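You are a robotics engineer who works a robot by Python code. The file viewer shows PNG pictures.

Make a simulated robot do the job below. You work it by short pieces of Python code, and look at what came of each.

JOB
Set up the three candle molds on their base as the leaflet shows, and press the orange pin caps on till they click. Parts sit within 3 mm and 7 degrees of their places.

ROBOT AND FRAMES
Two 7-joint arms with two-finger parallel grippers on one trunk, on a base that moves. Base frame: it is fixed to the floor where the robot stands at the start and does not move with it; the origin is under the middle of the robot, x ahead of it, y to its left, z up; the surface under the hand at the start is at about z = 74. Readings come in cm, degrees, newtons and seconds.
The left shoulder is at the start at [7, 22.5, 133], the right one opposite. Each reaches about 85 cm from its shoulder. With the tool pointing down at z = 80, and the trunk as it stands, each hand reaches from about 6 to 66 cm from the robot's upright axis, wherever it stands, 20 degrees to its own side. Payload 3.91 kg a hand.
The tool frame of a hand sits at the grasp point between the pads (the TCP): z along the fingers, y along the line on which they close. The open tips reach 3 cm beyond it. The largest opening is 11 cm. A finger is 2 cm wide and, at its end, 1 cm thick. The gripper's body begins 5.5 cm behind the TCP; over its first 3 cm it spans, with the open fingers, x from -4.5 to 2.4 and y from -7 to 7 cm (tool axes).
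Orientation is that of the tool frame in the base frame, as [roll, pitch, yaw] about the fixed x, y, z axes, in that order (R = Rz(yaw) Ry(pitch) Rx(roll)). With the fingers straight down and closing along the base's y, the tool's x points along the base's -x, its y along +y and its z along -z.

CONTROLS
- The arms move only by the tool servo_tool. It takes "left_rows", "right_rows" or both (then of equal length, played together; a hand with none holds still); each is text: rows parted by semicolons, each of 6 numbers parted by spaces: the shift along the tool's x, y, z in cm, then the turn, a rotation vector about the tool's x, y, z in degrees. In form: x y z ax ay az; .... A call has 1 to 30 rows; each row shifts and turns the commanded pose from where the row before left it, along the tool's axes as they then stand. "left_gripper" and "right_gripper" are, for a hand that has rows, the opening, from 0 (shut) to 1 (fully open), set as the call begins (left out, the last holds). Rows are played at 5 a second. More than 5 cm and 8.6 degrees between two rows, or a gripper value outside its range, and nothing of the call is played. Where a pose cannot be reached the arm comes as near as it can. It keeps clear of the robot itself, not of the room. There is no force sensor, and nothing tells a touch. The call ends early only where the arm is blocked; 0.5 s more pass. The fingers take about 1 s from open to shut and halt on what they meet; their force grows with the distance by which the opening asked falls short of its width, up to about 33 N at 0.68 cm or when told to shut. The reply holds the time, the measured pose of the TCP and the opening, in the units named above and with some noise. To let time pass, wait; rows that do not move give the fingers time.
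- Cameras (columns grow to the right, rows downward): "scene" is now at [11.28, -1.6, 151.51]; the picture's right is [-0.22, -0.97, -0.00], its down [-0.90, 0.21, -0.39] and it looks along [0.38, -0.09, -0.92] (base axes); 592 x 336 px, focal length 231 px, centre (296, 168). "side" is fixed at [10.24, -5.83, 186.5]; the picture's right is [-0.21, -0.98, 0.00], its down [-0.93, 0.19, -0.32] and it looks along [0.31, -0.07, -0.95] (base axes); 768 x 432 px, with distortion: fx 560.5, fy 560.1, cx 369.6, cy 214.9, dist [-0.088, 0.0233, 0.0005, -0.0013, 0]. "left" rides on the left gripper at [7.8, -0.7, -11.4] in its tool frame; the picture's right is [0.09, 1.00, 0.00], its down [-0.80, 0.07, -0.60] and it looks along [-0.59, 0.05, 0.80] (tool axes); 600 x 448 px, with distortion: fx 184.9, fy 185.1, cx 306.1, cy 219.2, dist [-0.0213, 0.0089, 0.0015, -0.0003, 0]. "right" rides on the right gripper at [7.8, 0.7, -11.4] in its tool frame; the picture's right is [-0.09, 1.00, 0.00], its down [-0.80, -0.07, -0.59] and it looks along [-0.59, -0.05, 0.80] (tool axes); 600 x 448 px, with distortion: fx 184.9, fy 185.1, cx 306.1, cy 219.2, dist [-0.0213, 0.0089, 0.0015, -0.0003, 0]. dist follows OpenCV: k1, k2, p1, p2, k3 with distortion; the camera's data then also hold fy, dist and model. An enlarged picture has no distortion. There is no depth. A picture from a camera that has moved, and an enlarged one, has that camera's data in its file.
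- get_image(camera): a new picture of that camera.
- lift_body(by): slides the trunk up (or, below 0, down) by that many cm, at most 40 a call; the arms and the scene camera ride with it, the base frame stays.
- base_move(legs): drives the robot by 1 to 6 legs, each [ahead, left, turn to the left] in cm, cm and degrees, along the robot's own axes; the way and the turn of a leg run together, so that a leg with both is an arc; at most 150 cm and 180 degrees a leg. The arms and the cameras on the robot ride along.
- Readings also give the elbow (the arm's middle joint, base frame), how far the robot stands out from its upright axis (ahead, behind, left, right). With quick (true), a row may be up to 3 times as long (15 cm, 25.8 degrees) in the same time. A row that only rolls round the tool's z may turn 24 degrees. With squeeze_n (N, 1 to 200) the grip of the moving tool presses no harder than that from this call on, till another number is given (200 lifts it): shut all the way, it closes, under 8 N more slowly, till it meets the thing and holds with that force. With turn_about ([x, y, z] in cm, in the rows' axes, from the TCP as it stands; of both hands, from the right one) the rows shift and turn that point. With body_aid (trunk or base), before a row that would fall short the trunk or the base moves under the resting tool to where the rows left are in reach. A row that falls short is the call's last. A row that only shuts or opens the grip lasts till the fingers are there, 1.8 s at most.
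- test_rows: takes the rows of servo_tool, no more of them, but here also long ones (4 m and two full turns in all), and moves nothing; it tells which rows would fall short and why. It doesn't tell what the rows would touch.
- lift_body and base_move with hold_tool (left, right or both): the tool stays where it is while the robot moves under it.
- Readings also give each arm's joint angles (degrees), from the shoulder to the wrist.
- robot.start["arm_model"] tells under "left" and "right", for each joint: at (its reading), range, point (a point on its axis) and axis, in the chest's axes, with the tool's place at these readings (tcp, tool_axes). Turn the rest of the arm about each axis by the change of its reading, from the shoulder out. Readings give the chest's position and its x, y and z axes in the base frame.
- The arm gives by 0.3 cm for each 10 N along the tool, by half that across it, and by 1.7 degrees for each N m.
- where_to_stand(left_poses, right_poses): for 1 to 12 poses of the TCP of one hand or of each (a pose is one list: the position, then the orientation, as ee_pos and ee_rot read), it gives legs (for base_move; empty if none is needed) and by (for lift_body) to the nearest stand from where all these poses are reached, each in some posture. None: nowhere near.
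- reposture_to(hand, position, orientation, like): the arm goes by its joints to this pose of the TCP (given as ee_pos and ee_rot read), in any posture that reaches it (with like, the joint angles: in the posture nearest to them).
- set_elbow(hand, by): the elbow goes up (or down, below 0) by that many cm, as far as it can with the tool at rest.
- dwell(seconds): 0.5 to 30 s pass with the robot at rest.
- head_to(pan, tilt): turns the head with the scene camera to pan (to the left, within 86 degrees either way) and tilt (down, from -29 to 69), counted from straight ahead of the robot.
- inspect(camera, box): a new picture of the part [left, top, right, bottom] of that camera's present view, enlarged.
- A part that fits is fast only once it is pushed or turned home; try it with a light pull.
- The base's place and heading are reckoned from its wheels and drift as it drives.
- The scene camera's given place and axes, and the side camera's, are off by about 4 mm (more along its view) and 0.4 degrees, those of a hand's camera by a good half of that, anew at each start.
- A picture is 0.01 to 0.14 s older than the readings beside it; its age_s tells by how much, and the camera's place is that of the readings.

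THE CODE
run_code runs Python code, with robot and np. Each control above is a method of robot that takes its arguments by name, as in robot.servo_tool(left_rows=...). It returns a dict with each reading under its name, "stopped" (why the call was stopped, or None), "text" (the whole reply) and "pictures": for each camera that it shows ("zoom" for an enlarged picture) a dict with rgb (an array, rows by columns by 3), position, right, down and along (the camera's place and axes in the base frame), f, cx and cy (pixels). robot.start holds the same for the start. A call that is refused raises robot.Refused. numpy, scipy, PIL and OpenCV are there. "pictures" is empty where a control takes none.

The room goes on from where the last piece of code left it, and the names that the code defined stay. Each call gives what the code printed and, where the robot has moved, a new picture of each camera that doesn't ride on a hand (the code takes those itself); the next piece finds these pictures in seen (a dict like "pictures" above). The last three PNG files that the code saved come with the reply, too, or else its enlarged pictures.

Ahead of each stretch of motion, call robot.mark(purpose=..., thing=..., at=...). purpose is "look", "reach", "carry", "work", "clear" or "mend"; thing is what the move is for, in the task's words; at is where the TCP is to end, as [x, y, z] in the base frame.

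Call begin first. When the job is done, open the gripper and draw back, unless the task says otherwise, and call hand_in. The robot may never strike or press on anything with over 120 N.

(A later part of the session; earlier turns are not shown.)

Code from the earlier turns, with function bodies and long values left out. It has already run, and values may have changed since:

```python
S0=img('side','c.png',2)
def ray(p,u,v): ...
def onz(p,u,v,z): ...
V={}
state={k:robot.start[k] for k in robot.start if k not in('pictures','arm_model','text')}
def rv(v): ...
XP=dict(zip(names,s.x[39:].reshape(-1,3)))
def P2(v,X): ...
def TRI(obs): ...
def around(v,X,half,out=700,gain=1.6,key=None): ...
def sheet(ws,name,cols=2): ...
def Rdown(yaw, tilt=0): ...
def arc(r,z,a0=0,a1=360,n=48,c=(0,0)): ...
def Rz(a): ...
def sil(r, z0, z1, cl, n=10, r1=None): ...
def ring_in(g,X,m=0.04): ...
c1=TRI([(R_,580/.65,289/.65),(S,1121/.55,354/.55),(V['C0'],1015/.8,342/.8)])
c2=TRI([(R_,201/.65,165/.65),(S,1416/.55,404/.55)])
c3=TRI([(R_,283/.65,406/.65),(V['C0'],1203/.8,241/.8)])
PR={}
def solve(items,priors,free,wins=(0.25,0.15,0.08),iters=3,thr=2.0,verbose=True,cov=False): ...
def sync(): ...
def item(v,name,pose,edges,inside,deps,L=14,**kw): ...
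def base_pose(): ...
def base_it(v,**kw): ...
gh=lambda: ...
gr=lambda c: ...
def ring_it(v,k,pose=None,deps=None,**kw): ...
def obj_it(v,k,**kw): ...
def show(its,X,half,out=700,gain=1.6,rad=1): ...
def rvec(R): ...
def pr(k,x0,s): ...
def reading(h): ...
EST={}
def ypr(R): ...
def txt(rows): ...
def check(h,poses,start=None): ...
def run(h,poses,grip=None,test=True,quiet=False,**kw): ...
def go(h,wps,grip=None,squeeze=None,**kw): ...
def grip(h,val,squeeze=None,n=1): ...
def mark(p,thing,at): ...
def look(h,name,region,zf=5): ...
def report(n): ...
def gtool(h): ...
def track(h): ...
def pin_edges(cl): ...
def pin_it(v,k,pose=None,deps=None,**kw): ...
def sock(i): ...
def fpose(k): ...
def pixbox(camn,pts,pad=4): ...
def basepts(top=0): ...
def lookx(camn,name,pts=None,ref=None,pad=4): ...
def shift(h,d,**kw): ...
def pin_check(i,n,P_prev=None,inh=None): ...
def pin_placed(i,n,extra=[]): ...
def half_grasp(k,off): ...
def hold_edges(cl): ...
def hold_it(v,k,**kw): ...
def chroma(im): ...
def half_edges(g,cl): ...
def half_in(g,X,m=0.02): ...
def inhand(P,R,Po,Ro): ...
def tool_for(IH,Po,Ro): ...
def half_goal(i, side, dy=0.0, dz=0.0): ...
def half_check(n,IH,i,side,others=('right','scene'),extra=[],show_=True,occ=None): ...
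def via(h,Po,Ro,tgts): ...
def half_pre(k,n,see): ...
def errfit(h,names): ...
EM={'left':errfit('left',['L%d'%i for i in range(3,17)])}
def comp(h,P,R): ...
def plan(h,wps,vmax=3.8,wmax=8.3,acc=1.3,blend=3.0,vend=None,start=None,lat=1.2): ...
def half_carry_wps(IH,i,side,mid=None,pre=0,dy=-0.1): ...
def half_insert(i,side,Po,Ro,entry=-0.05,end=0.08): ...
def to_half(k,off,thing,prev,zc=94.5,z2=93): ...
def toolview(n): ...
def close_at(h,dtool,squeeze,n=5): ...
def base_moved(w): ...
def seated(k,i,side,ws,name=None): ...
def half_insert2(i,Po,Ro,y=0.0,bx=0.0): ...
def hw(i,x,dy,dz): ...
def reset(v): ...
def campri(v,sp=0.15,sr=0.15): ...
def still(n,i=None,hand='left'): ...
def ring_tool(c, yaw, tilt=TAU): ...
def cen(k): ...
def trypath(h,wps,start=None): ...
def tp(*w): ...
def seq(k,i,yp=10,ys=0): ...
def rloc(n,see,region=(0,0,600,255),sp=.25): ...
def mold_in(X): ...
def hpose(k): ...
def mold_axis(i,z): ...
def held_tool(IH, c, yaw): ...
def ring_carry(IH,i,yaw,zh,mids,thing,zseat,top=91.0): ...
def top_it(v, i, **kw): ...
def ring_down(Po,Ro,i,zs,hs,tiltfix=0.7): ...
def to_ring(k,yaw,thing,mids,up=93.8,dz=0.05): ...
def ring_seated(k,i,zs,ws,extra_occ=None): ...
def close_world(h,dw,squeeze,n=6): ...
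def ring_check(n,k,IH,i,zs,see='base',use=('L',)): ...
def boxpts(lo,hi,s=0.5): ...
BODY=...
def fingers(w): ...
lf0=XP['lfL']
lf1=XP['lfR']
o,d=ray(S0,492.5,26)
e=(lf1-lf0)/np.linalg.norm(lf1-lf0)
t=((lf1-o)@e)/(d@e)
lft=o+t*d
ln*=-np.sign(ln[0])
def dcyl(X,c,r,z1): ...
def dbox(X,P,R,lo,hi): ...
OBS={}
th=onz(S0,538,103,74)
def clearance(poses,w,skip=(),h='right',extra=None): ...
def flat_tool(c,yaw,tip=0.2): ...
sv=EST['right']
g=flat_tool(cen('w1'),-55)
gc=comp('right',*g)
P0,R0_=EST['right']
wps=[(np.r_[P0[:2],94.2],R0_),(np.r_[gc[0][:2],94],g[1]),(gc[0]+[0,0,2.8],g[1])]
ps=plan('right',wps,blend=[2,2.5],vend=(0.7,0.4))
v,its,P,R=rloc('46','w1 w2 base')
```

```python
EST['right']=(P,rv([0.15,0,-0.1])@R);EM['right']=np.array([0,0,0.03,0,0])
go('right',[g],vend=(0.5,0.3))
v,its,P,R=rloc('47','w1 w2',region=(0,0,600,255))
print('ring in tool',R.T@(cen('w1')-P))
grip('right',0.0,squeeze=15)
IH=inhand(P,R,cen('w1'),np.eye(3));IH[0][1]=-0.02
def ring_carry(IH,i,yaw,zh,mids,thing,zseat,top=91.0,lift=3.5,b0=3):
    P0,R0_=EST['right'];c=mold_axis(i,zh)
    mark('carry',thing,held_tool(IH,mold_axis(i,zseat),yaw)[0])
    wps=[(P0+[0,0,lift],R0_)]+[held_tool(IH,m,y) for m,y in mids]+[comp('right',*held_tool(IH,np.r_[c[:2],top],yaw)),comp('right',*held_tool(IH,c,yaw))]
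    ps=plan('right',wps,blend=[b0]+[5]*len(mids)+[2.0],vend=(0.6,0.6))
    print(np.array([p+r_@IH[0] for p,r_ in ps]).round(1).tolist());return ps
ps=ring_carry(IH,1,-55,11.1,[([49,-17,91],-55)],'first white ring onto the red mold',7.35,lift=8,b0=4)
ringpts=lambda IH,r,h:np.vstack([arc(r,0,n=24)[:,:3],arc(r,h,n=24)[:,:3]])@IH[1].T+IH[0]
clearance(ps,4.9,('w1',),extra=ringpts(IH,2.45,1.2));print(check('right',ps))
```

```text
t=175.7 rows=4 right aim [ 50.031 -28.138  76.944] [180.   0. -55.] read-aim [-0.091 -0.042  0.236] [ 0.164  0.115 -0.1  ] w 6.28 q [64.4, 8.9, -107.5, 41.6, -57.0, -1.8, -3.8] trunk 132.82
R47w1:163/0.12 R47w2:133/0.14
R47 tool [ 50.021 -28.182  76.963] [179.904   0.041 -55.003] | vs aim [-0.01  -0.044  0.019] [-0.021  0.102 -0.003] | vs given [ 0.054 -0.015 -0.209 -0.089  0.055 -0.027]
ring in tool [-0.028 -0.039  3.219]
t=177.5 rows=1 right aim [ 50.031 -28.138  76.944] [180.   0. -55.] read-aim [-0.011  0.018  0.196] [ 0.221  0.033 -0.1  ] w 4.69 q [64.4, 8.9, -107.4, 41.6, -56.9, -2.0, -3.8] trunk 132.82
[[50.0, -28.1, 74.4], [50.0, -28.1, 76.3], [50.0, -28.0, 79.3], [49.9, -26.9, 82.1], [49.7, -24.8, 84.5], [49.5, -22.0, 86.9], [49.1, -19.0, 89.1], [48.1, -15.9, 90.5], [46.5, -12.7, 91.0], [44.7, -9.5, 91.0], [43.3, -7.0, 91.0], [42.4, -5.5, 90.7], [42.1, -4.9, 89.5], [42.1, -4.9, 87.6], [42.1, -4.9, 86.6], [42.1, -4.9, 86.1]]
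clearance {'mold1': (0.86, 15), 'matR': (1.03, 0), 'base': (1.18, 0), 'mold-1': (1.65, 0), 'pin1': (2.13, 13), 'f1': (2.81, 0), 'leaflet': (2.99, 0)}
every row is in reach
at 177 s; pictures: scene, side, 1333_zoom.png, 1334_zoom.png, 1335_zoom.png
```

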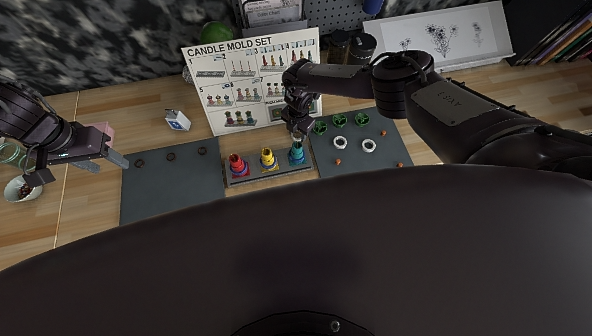

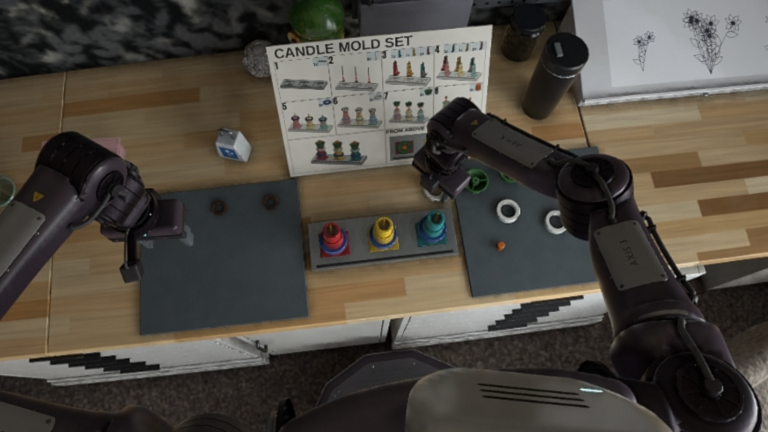

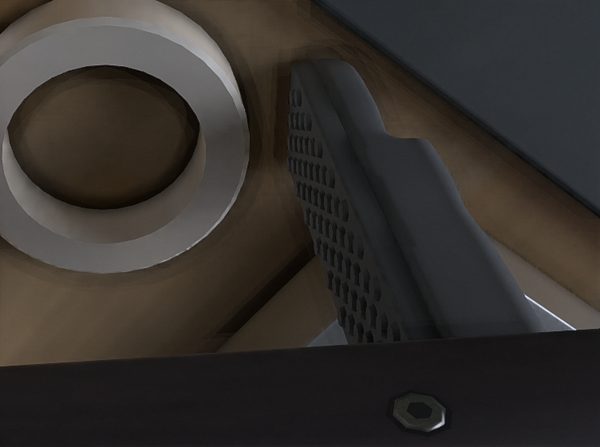

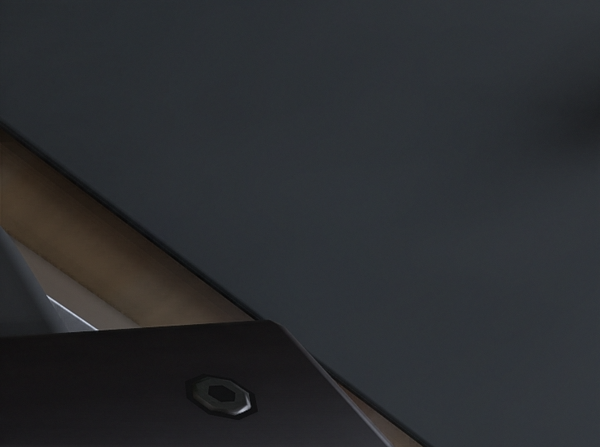

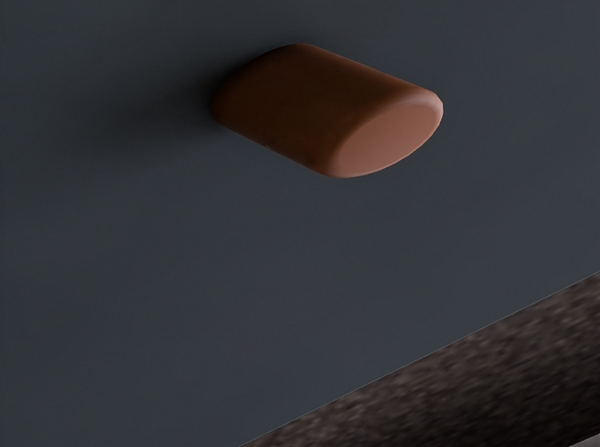

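```python
ws=still('48')
ring_seated('b3',-1,3.35,ws)
ZT=sock(0)[2]+0.03+10.5
def mt_edges(cl):
    g=gh();b=np.degrees(np.arctan2(cl[1],cl[0]))
    return np.vstack([arc(g['ri'],0,n=48),arc(g['r3']-.03,-0.1,b+100,b+260,20),sil(g['r3'],-2.6,-.3,cl,12)])
def mt_it(v,i,**kw): k='mt%d'%i;return item(v,k,lambda:(PR[k][:3].copy(),np.eye(3)),mt_edges,None,[k],**kw)
def fit_tops(ws,ii=(1,0,-1),out='a.png'):
    ims=[]
    for i in ii:
        k='mt%d'%i;x0=np.r_[sock(i)[:2],ZT];PR[k]=x0.copy();its=[mt_it(w,i) for w in ws]
        solve(its,[pr(k,x0,[.2,.2,.03])],[k],wins=(0.2,0.12,0.07,0.05),verbose=False);print(k,PR[k]-x0)
        ims+=[show([it],PR[k],3,330,gain=2) for it in its]
    if out: sheet(ims,out,len(ws))
fit_tops(ws)
def mold_axis(i,z):
    t=PR['mt%d'%i];p=sock(i).copy();p[:2]+=(t[:2]-p[:2])*(0.6+0.4*min(z,10.5)/10.5);p[2]+=0.03+z;return p
```

```text
C48b3:119/0.36 S48b3:121/0.2 L48b3:79/0.21
b3 off seat [ 0.043  0.044  0.022  0.225  0.347 -0.   ]
mt1 [-0.049 -0.058 -0.002]
mt0 [-0.074 -0.03   0.01 ]
mt-1 [ 0.039 -0.002  0.02 ]
at 177 s; pictures: b.png, a.png
```

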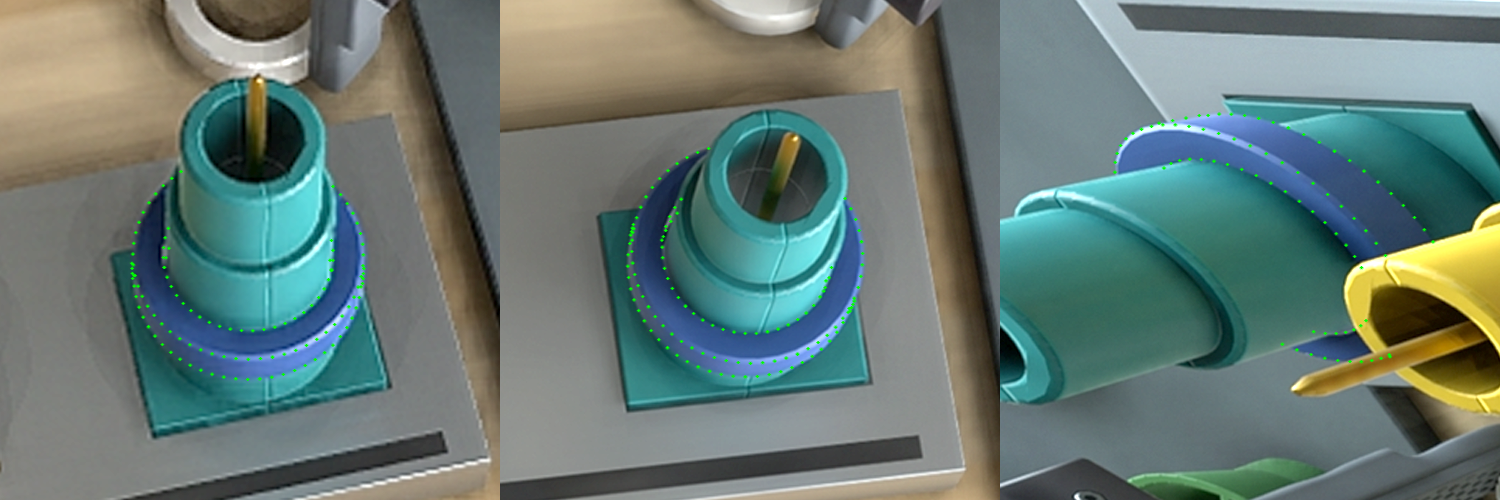

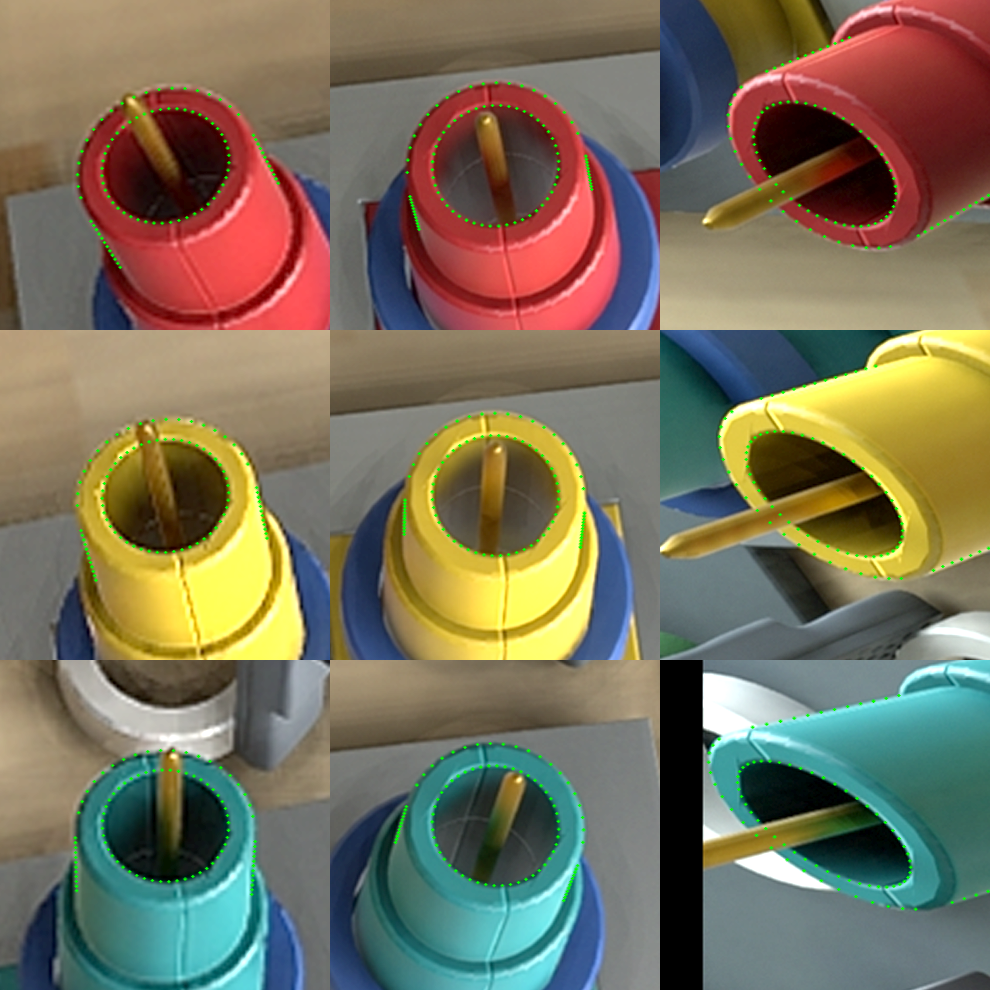

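```python
ps=ring_carry(IH,1,-55,11.0,[([49,-17,91],-55)],'first white ring onto the red mold',7.35,lift=8,b0=4)
run('right',ps)
SEAT={'sb1':1,'sb2':0,'sb3':-1}
def rloc(n,see,region=(0,0,600,255),sp=.25,occ=None):
    v=look('right','R'+n,list(region));reset(v);oc=(lambda X:mold_in(X)|occ(X)) if occ else mold_in
    def mk(c):
        out=[]
        for s in see.split():
            if s=='base': out.append(base_it(v,occ=lambda X:oc(X)|rings_in(X)))
            elif s[:2]=='mt': out.append(mt_it(v,int(s[2:]),occ=oc))
            elif s[0]=='s': out.append(ring_it(v,s[1:],fpose(s),[s],occ=oc,wt=0.05))
            elif s in XTRA: out.append(XTRA[s](v))
            else: out.append(obj_it(v,s))
        return out
    its=mk(0);solve(its,[campri(v,sp,.1)],['cam_R'+n],wins=(0.4,0.3,0.2,0.12,0.08,0.05));sync();P,R=report('R'+n)
    return v,its,P,R
XTRA={}
def rings_in(X):
    P,R=base_pose();x=(X-P)@R;y=x[...,1]-np.clip(np.round(x[...,1]/10),-1,1)*10;r=np.hypot(x[...,0],y);z=x[...,2]+0.81
    return (r<2.85)&(z>3.3)&(z<4.6)
def ring_check(n,k,IH,i,zs,see='base',use=('L','C')):
    P0,R0_=EST['right'];c0=P0+R0_@IH[0];g_=gr(k[0])
    v,its,P,R=rloc(n,see,occ=lambda X:ring_in(g_,X-c0,-0.1))
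    pts=np.r_[basepts(),basepts()+[0,0,14]];ws=[]
    for u in use:
        w=lookx({'L':'left','C':'scene','S':'side'}[u],u+n,pts);ws.append(w)
        if u!='S': solve([base_it(w,occ=lambda X:mold_in(X)|rings_in(X))],[campri(w,.25)],['cam_'+w['name']],wins=(0.5,0.4,0.25,0.15,0.08),verbose=False)
    sync()
    Po=P+R@IH[0];Ro=R@IH[1];x0=np.r_[Po,rvec(Ro@Rz(-ypr(Ro)[2]))[:2],0];PR['o']=x0.copy()
    ri=[ring_it(w,k,fpose('o'),['o'],occ=lambda X:mold_in(X)|(hand_in(X,P,R) if w is not v else False),wt=1 if w is v else .25) for w in [v]+ws]
    ri=[ring_it(v,k,fpose('o'),['o'],occ=mold_in,wt=1)]+[ring_it(w,k,fpose('o'),['o'],occ=lambda X:mold_in(X)|hand_in(X,P,R)) for w in ws]
    solve(ri,[pr('o',x0,[.3,.3,.1,1,1,.01])],['o'],wins=(0.3,0.2,0.12,0.07,0.05))
    Po,Ro=fpose('o')();IH2=inhand(P,R,Po,Ro);IH2=(IH2[0],IH[1])
    z=Po[2]-sock(i)[2]-0.03
    print('ring - axis',(Po-mold_axis(i,z))[:2],'height over seat',round(z-zs,3),'tilt',PR['o'][3:5],'slip',IH2[0]-IH[0])
    sheet([show([ri[0]]+its,Po+[0,0,0],5,500,gain=1.6)]+[show([it],Po+[0,0,.6],5.5,500,gain=1.6) for it in ri[1:]],'a.png',len(ri))
    return P,R,Po,Ro,IH2
def hand_in(X,P,R,h='right'):
    x=(X-P)@R;w=state[h+'_grip_width']/2;ay=abs(x[...,1]);z=x[...,2]
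    return ((abs(x[...,0])<1.1)&(ay>w+.03)&(ay<w+np.where(z>0.8,1.1,1.7))&(z<3.05)&(z>-6))|((x[...,0]>-4.5)&(x[...,0]<2.5)&(ay<7)&(z<-5.4)&(z>-14))
P,R,Po,Ro,IH=ring_check('49','w1',IH,1,7.35,'base mt1 mt0 mt-1')
```

```text
[[50.0, -28.1, 74.4], [50.0, -28.1, 76.3], [50.0, -28.0, 79.4], [49.9, -26.9, 82.2], [49.7, -24.7, 84.5], [49.5, -21.9, 86.9], [49.1, -19.0, 89.1], [48.1, -15.9, 90.5], [46.5, -12.6, 91.0], [44.6, -9.4, 91.0], [43.2, -6.9, 91.0], [42.4, -5.5, 90.6], [42.0, -4.9, 89.5], [42.0, -4.9, 87.5], [42.0, -4.9, 86.5], [42.0, -4.9, 86.0]]
t=181.1 rows=16 right aim [42.016 -4.885 89.246] [179.904   0.041 -55.   ] read-aim [ 0.044 -0.085  0.204] [ 0.16  -0.127 -0.1  ] w 4.69 q [78.5, -11.1, -110.9, 61.8, -68.1, -1.6, 34.9] trunk 133.23
R49base:204/0.12 R49mt1:49/0.11 R49mt0:91/0.1 R49mt-1:0/0
R49 tool [42.052 -4.896 89.291] [180.192  -0.21  -54.958] | vs aim [ 0.036 -0.011  0.045] [-0.041 -0.38   0.043] | vs given [ 0.056 -0.061 -0.313 -0.039 -0.227  0.011]
R49w1:135/0.1 L49w1:130/0.22 C49w1:0/0
ring - axis [ 0.082 -0.052] height over seat 3.678 tilt [ 0.01  -0.177] slip [ 0.045  0.002 -0.013]
at 181 s; pictures: scene, side, a.png
```

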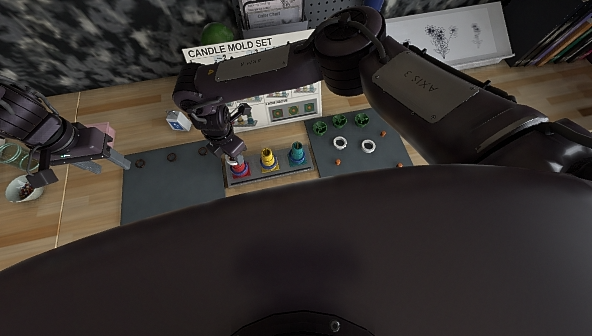

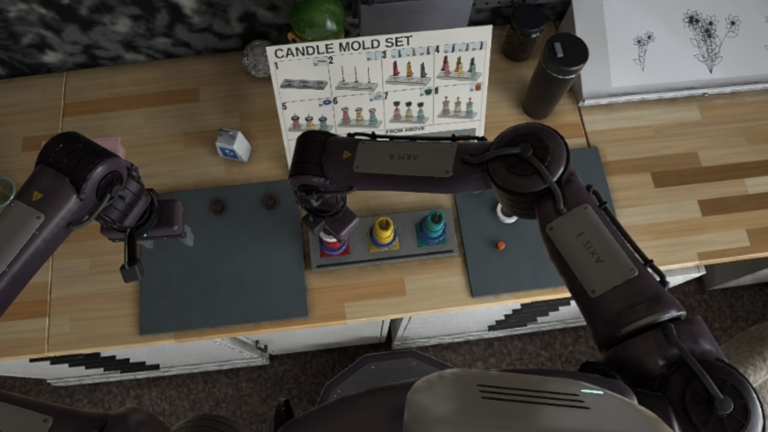

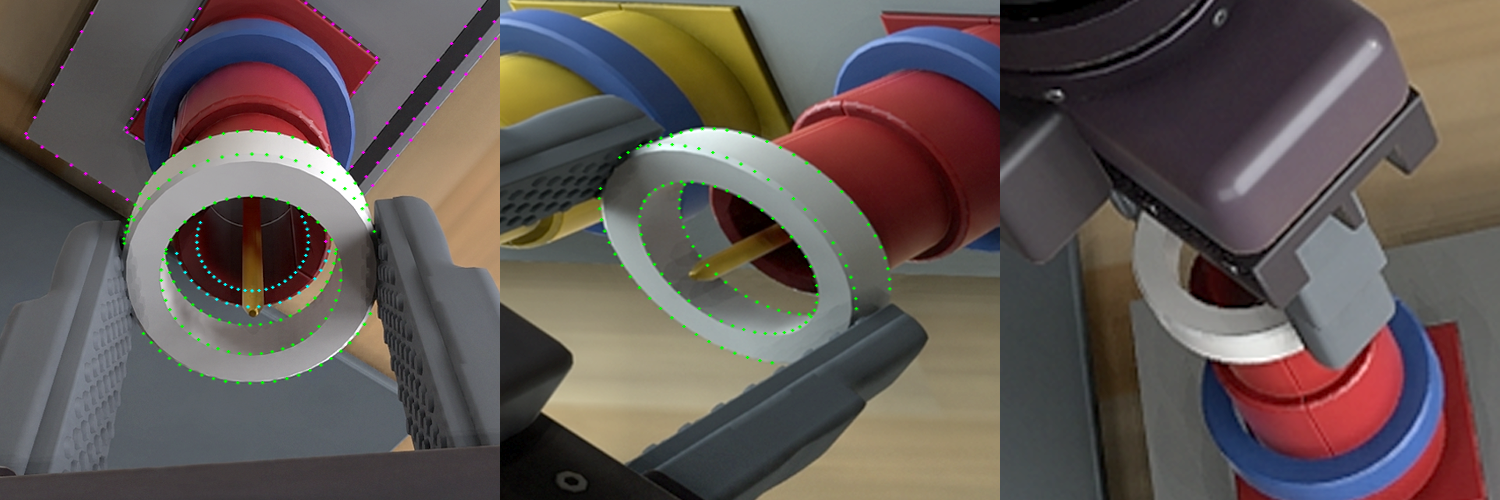

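```python
ring_down(Po,Ro,1,7.35,[3.5,3.25,2.9,2.3,1.4,0.6,0.2,-0.03],0.5)
P,R,Po,Ro,IH=ring_check('50','w1',IH,1,7.35,'base mt1 mt0',use=('L',))
```

```text
t=182.9 rows=8 right aim [41.944 -4.826 85.538] [179.829   0.088 -55.   ] read-aim [ 0.056 -0.104  0.372] [ 0.248 -0.158 -0.001] w 4.69 q [74.3, -13.3, -113.8, 55.8, -64.7, -2.0, 32.0] trunk 133.24
R50base:165/0.11 R50mt1:82/0.11 R50mt0:88/0.09
R50 tool [41.963 -4.809 85.649] [180.232  -0.155 -54.932] | vs aim [0.019 0.017 0.111] [ 0.032 -0.469  0.069] | vs given [ 0.03   0.023 -0.211 -0.047 -0.182  0.017]
R50w1:81/0.06 L50w1:86/0.19
ring - axis [-0.019  0.031] height over seat -0.004 tilt [-0.387 -0.192] slip [-0.002  0.006  0.04 ]
at 183 s; pictures: scene, side, a.png
```

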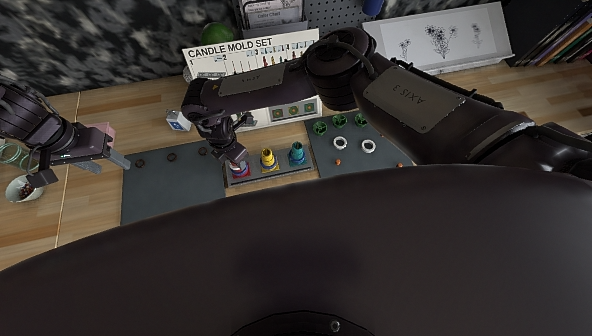

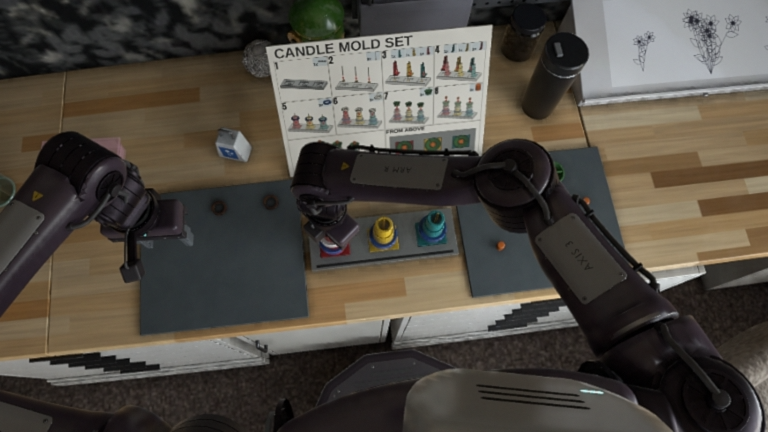

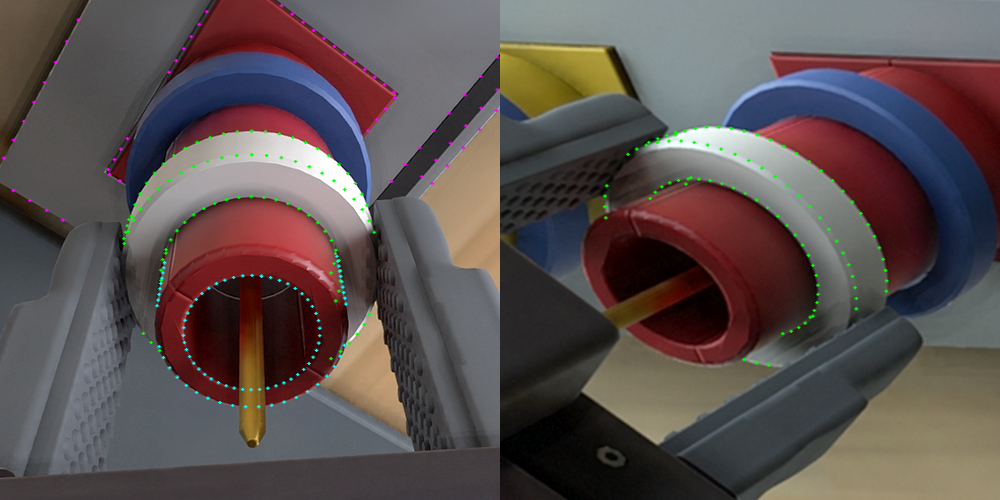

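```python
del OBS['w1']
for i in(1,0,-1): OBS[f'mold{i}'].append((sock(i),2.5,83.7))
def to_flat(g,thing,prev,mids,skip,opening=0.6,up=93.8,rel=None):
    mark('clear',prev,EST['right'][0]+[0,0,8])
    grip('right',rel or opening)
    P0,R0_=EST['right'];gc=comp('right',*g)
    mark('reach',thing,g[0])
    wps=[(np.r_[P0[:2],up],R0_)]+[(np.array(m,float),g[1] if y_ is None else Rdown(y_)) for m,y_ in mids]+[(gc[0]+[0,0,6],gc[1]),gc]
    ps=plan('right',wps,blend=[2]+[5]*len(mids)+[3.5],vend=(0.5,0.4));clearance(ps[3:],opening*11,skip)
    return ps
g=flat_tool(cen('w2'),-55)
ps=to_flat(g,'second white ring','first white ring',[([42,-31,94],None)],('w2',));print(np.array([p for p,_ in ps]).round(1).tolist())
run('right',ps,grip=0.6)
v,its,P,R=rloc('51','w2 w3 base')
print('ring in tool',R.T@(cen('w2')-P))
sheet([show(its,cen('w2'),12,600)],'a.png',1)
```

```text
t=183.6 rows=1 right aim [41.944 -4.826 85.538] [179.829   0.088 -55.   ] read-aim [0.006 0.096 0.402] [ 0.19  -0.076 -0.   ] w 6.6 q [74.2, -13.5, -113.8, 55.6, -64.8, -1.9, 32.0] trunk 133.23
clearance {'matR': (0.17, 16), 'f1': (1.26, 15), 'mold1': (1.54, 0), 'pin-1': (2.64, 6), 'pin0': (2.8, 3), 'pin1': (2.88, 0)}
[[41.9, -4.8, 86.2], [41.9, -4.8, 88.1], [41.9, -4.8, 91.0], [41.9, -5.0, 92.9], [41.9, -6.0, 93.7], [42.0, -8.2, 93.8], [42.0, -11.5, 93.9], [42.0, -15.2, 93.9], [42.0, -18.9, 93.9], [42.0, -22.6, 93.9], [42.0, -26.3, 94.0], [42.0, -29.9, 93.4], [42.0, -33.2, 91.8], [42.0, -36.0, 89.3], [42.0, -38.6, 86.8], [42.0, -40.8, 84.4], [42.0, -41.8, 81.6], [42.0, -41.9, 79.3], [42.0, -41.9, 78.1], [42.0, -41.9, 77.7]]
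t=188.0 rows=20 right aim [ 42.032 -41.905  77.696] [180.   0. -55.] read-aim [-0.082 -0.095  0.154] [0.164 0.115 0.   ] w 6.6 q [71.2, 36.8, -119.4, 72.4, -46.7, -3.2, -1.4] trunk 133.03
R51w2:161/0.11 R51w3:158/0.12 R51base:0/0
R51 tool [ 41.94  -41.982  77.605] [179.972  -0.09  -54.985] | vs aim [-0.091 -0.077 -0.091] [-0.09  -0.028  0.015] | vs given [ 0.024 -0.082 -0.12  -0.052 -0.016 -0.032]
ring in tool [-0.016 -0.121  3.079]
at 188 s; pictures: scene, side, a.png
```

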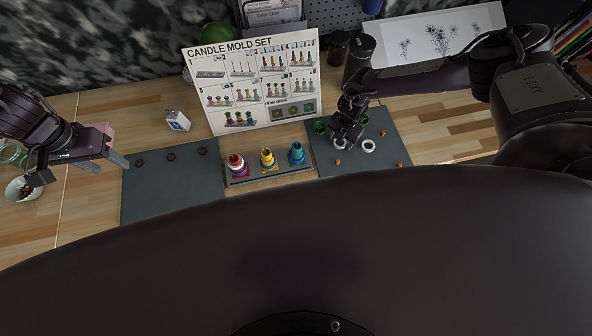

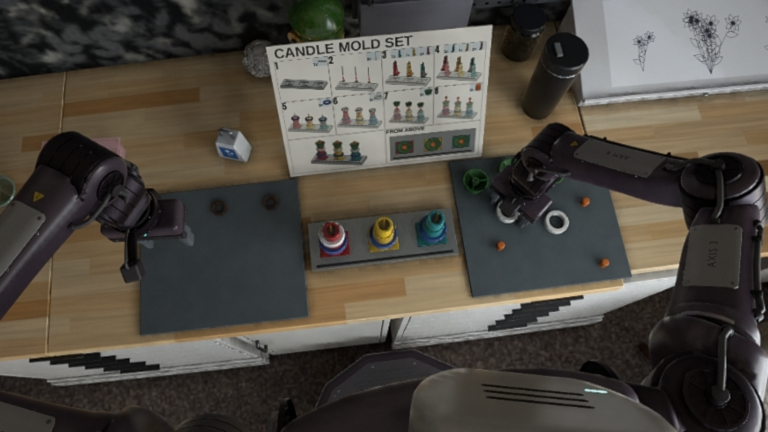

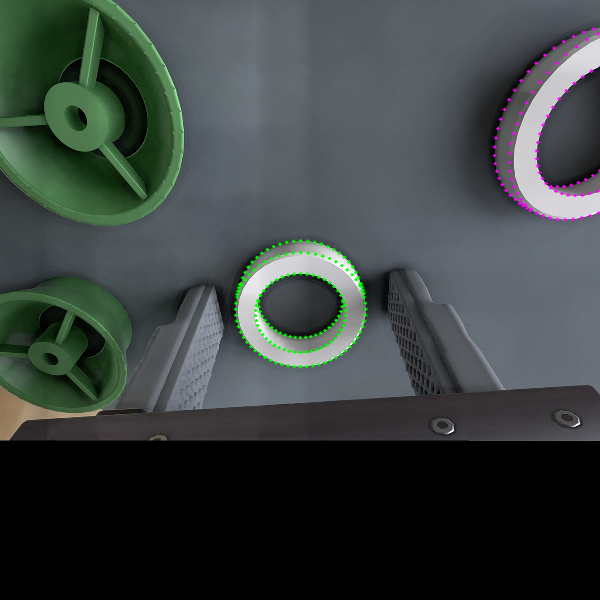

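```python
close_world('right',[0,0,0.1],15)
IH=inhand(P+[0,0,0.1],R,cen('w2'),np.eye(3));IH[0][1]=-0.02
ps=ring_carry(IH,0,-55,11.0,[([42,-32,91.2],-55)],'second white ring onto the yellow mold',7.35,lift=6,b0=4,top=91.2)
clearance(ps,4.9,('w2',),extra=ringpts(IH,2.45,1.2))
run('right',ps)
del OBS['w2']
P,R,Po,Ro,IH=ring_check('52','w2',IH,0,7.35,'base mt0 mt-1',use=('L',))
```

```text
t=190.8 rows=6 right aim [ 42.032 -41.905  77.796] [180.   0. -55.] read-aim [-0.162 -0.095  0.124] [ 0.221  0.033 -0.   ] w 4.68 q [71.3, 37.1, -119.3, 72.9, -46.8, -3.4, -1.4] trunk 133.03
[[42.0, -41.9, 75.3], [42.0, -41.9, 77.3], [42.0, -41.2, 80.4], [42.0, -39.4, 83.3], [42.0, -36.8, 86.0], [42.0, -34.2, 88.7], [41.9, -31.1, 90.5], [41.8, -27.5, 91.2], [41.6, -23.8, 91.2], [41.4, -20.0, 91.2], [41.3, -17.1, 91.2], [41.2, -15.5, 90.8], [41.1, -14.8, 89.6], [41.1, -14.8, 87.5], [41.1, -14.8, 86.5], [41.1, -14.8, 86.0]]
clearance {'matR': (0.44, 0), 'mold0': (0.8, 15), 'pin0': (2.11, 13), 'f1': (2.11, 0), 'pin-1': (2.86, 9)}
t=194.4 rows=16 right aim [ 41.128 -14.807  89.206] [179.972  -0.09  -55.   ] read-aim [-0.038 -0.113  0.314] [ 0.311  0.061 -0.   ] w 4.68 q [79.6, 8.4, -109.4, 81.1, -67.5, -7.3, 33.1] trunk 133.12
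R52base:224/0.14 R52mt0:48/0.2 R52mt-1:89/0.06
R52 tool [ 41.117 -14.839  89.268] [180.206  -0.187 -54.98 ] | vs aim [-0.011 -0.032  0.062] [ 0.054 -0.247  0.02 ] | vs given [ 0.044 -0.081 -0.23  -0.105 -0.125 -0.034]
R52w2:137/0.1 L52w2:131/0.26
ring - axis [ 0.029 -0.078] height over seat 3.688 tilt [ 0.095 -0.102] slip [ 0.055  0.006 -0.005]
at 194 s; pictures: scene, side, a.png
```

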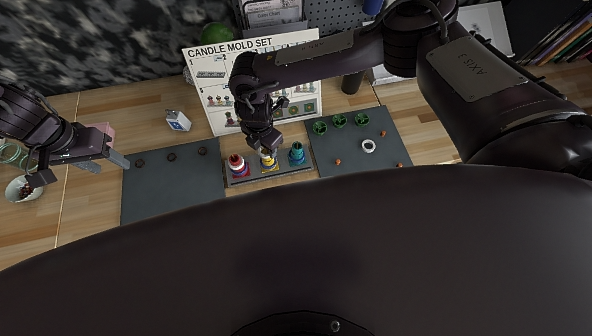

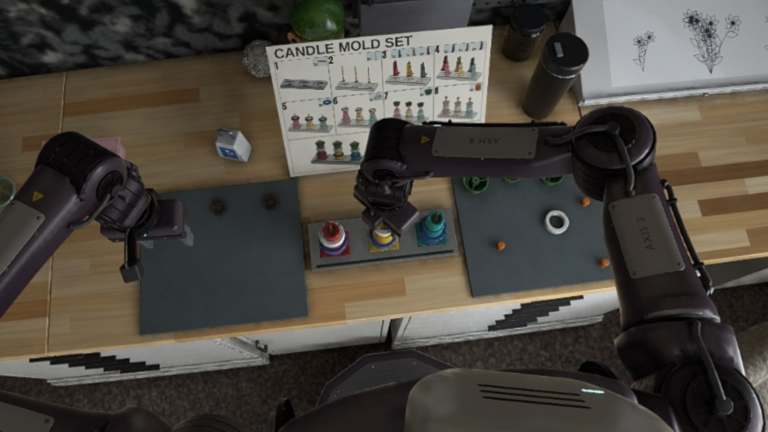

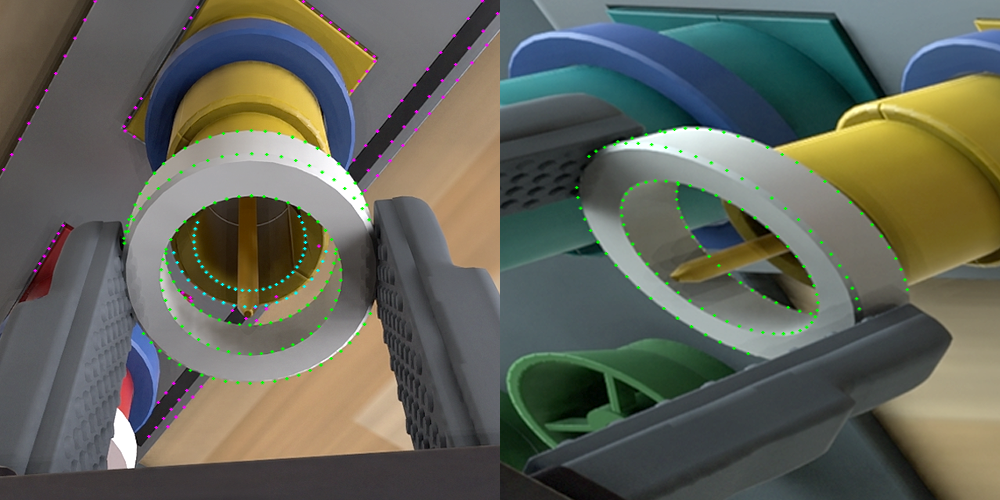

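```python
ring_down(Po,Ro,0,7.35,[3.5,3.25,2.9,2.3,1.4,0.6,0.2,-0.03],0.5)
P,R,Po,Ro,IH=ring_check('53','w2',IH,0,7.35,'base mt0 mt-1',use=('L',))
```

```text
t=196.2 rows=8 right aim [ 41.111 -14.724  85.488] [179.903  -0.099 -55.   ] read-aim [ 0.009 -0.176  0.402] [ 0.358  0.01  -0.   ] w 4.68 q [76.7, 6.5, -112.7, 76.4, -63.3, -7.5, 30.9] trunk 132.96
R53base:181/0.08 R53mt0:82/0.09 R53mt-1:88/0.05
R53 tool [ 41.102 -14.877  85.625] [180.165  -0.15  -54.956] | vs aim [-0.009 -0.154  0.136] [ 0.109 -0.243  0.044] | vs given [ 0.059 -0.126 -0.196 -0.041 -0.209 -0.029]
R53w2:75/0.06 L53w2:79/0.12
ring - axis [ 0.001 -0.114] height over seat -0.0 tilt [-0.322 -0.217] slip [-0.004 -0.002  0.044]
at 196 s; pictures: scene, side, a.png
```

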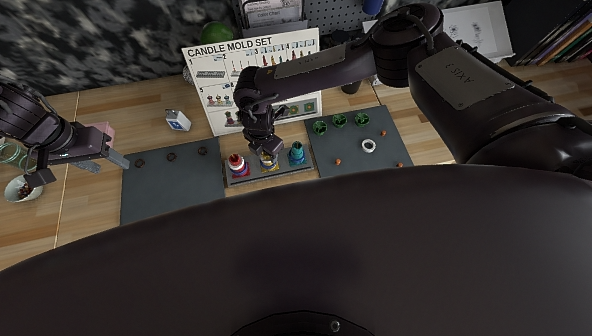

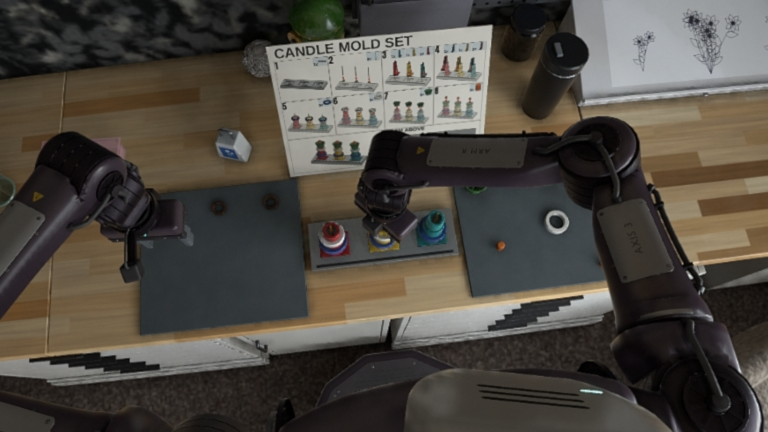

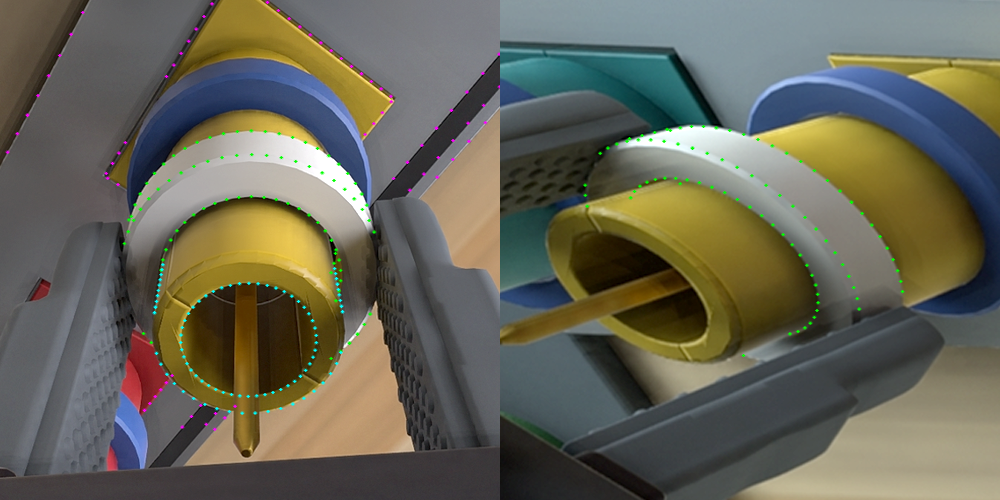

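```python
EM['right']=np.array([-0.04,-0.06,-0.06,0,0])
g=flat_tool(cen('w3'),-55)
ps=to_flat(g,'third white ring','second white ring',[([40,-33,94],None)],('w3',))
run('right',ps,grip=0.6)
v,its,P,R=rloc('54','w3')
print('ring in tool',R.T@(cen('w3')-P))
sheet([show(its,cen('w3'),14,600)],'a.png',1)
```

```text
t=197.0 rows=1 right aim [ 41.111 -14.724  85.488] [179.903  -0.099 -55.   ] read-aim [-0.011 -0.106  0.422] [ 0.301  0.092 -0.   ] w 6.6 q [76.7, 6.3, -112.7, 76.3, -63.4, -7.5, 31.0] trunk 132.95
clearance {'matR': (0.26, 16), 'mold0': (1.58, 0), 'pin0': (2.93, 0)}
t=201.6 rows=20 right aim [ 37.651 -51.297  77.786] [180.   0. -55.] read-aim [-0.121 -0.093  0.054] [0.246 0.172 0.   ] w 6.6 q [71.7, 50.3, -122.4, 76.4, -42.1, -1.5, -10.9] trunk 133.09
R54w3:158/0.1
R54 tool [ 37.505 -51.374  77.622] [180.      0.021 -54.97 ] | vs aim [-0.146 -0.077 -0.163] [0.017 0.012 0.03 ] | vs given [ 0.012 -0.079 -0.253 -0.015 -0.005  0.001]
ring in tool [ 0.048 -0.097  3.097]
at 202 s; pictures: scene, side, a.png
```

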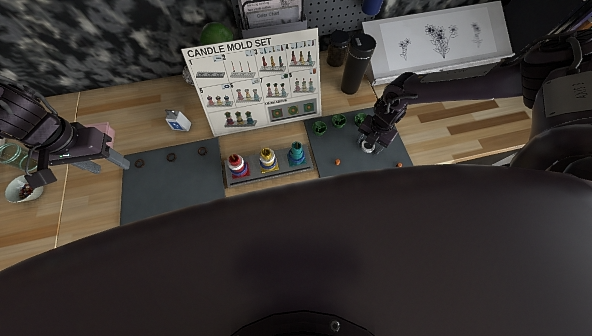

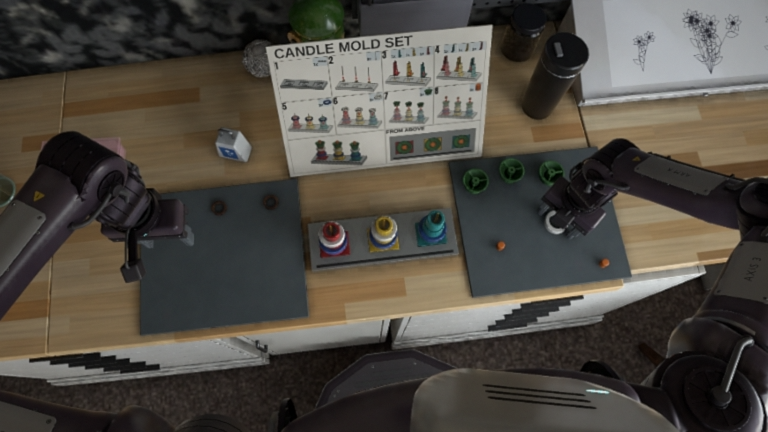

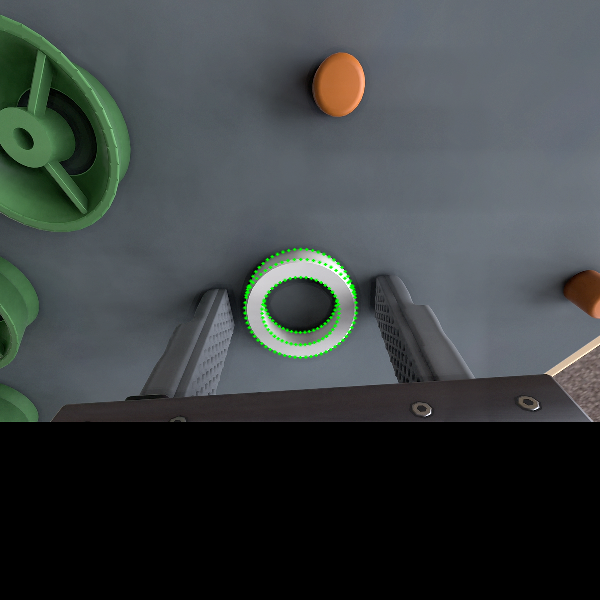

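```python
close_world('right',[0,0,0.1],15)
IH=inhand(P+[0,0,0.1],R,cen('w3'),np.eye(3));IH[0][1]=-0.02
EM['right']=np.array([-0.02,-0.06,0.02,0,0])
ps=ring_carry(IH,-1,-55,11.0,[([39,-37,91.2],-55)],'third white ring onto the teal mold',7.35,lift=4.5,b0=3.5,top=91.2)
clearance(ps,4.9,('w3',),extra=ringpts(IH,2.45,1.2))
run('right',ps)
del OBS['w3']
P,R,Po,Ro,IH=ring_check('55','w3',IH,-1,7.35,'base mt-1',use=('L',))
```

```text
t=204.4 rows=6 right aim [ 37.651 -51.297  77.886] [180.   0. -55.] read-aim [-0.141 -0.273  0.064] [ 0.336 -0.131 -0.001] w 4.69 q [71.8, 50.7, -122.3, 76.8, -41.9, -1.5, -11.1] trunk 133.09
[[37.7, -51.3, 75.4], [37.7, -51.2, 77.2], [37.8, -50.2, 79.7], [38.0, -48.1, 81.9], [38.2, -45.3, 84.2], [38.5, -42.5, 86.6], [38.8, -39.7, 88.9], [39.1, -36.4, 90.5], [39.5, -32.9, 91.2], [39.9, -29.3, 91.2], [40.2, -26.7, 91.2], [40.4, -25.2, 90.7], [40.4, -24.7, 89.4], [40.4, -24.7, 87.4], [40.4, -24.7, 86.5], [40.4, -24.7, 86.0]]
clearance {'matR': (0.49, 0), 'mold-1': (0.8, 15), 'pin-1': (2.12, 15)}
t=208.1 rows=16 right aim [ 40.379 -24.636  89.234] [180.      0.021 -55.   ] read-aim [-0.009 -0.004  0.296] [ 0.319 -0.143 -0.001] w 4.69 q [81.6, 25.5, -111.9, 92.5, -64.2, -8.8, 26.5] trunk 133.27
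R55base:159/0.09 R55mt-1:45/0.14
R55 tool [ 40.382 -24.734  89.233] [180.262   0.043 -54.962] | vs aim [ 0.003 -0.098 -0.001] [ 0.168 -0.202  0.038] | vs given [ 0.028 -0.173 -0.166 -0.178  0.019 -0.023]
R55w3:139/0.1 L55w3:54/0.36
ring - axis [ 0.07  -0.089] height over seat 3.58 tilt [0.483 0.139] slip [0.07  0.006 0.049]
at 208 s; pictures: scene, side, a.png
```

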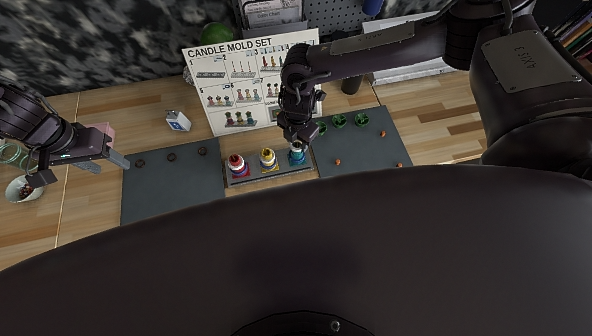

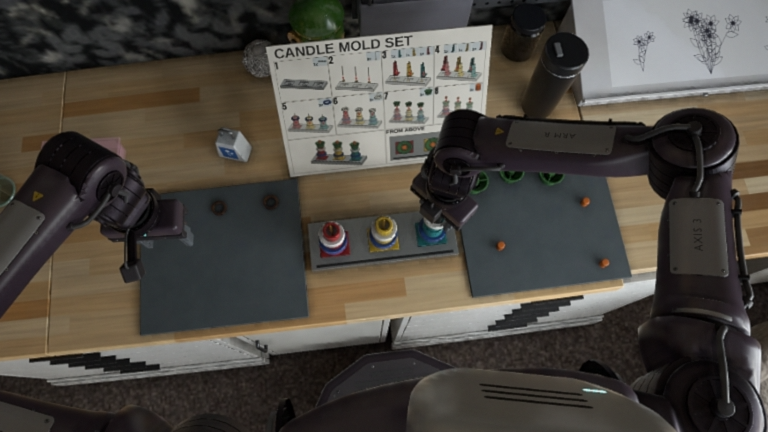

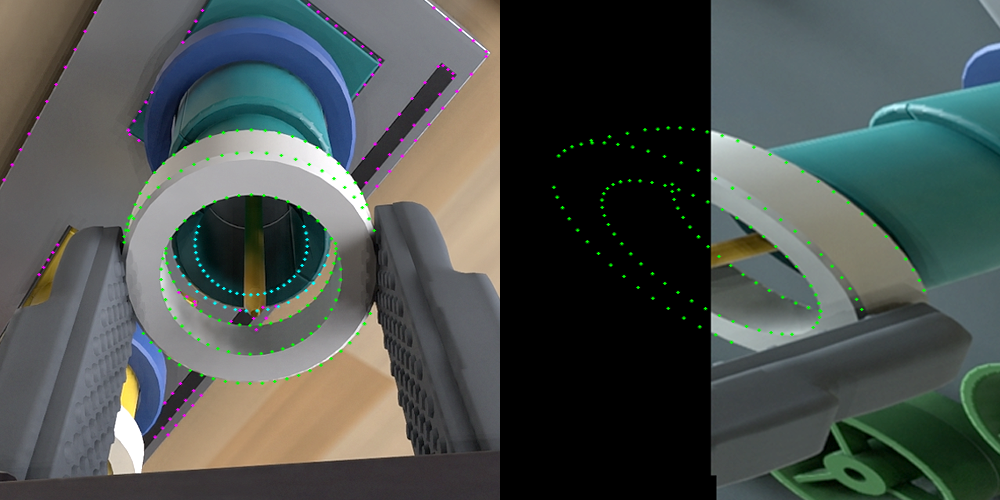

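```python
ring_down(Po,Ro,-1,7.35,[3.45,3.2,2.9,2.3,1.4,0.6,0.2,-0.06],0.5)
P,R,Po,Ro,IH=ring_check('56','w3',IH,-1,7.35,'base mt-1',use=('L',))
sheet([around(V[n],XP[k]-[0,0,1],4.2,700,key=n+k) for k,n in[('f1','R46'),('f2','R51'),('f1','L48'),('f3','R54')]],'b.png')
```

```text
t=209.9 rows=8 right aim [ 40.3   -24.534  85.593] [179.918  -0.217 -55.   ] read-aim [ 0.02  -0.056  0.347] [0.224 0.057 0.   ] w 4.69 q [77.7, 23.0, -113.6, 87.3, -61.0, -10.2, 24.1] trunk 133.28
R56base:124/0.12 R56mt-1:83/0.13
R56 tool [ 40.301 -24.592  85.693] [179.673  -0.226 -54.913] | vs aim [ 0.001 -0.058  0.1  ] [-0.149  0.195  0.086] | vs given [ 0.017 -0.092 -0.204 -0.226  0.077  0.06 ]
R56w3:83/0.06 L56w3:79/0.25
ring - axis [-0.029  0.027] height over seat -0.008 tilt [-0.304  0.129] slip [-0.007 -0.     0.048]
at 210 s; pictures: scene, side, a.png, b.png
```

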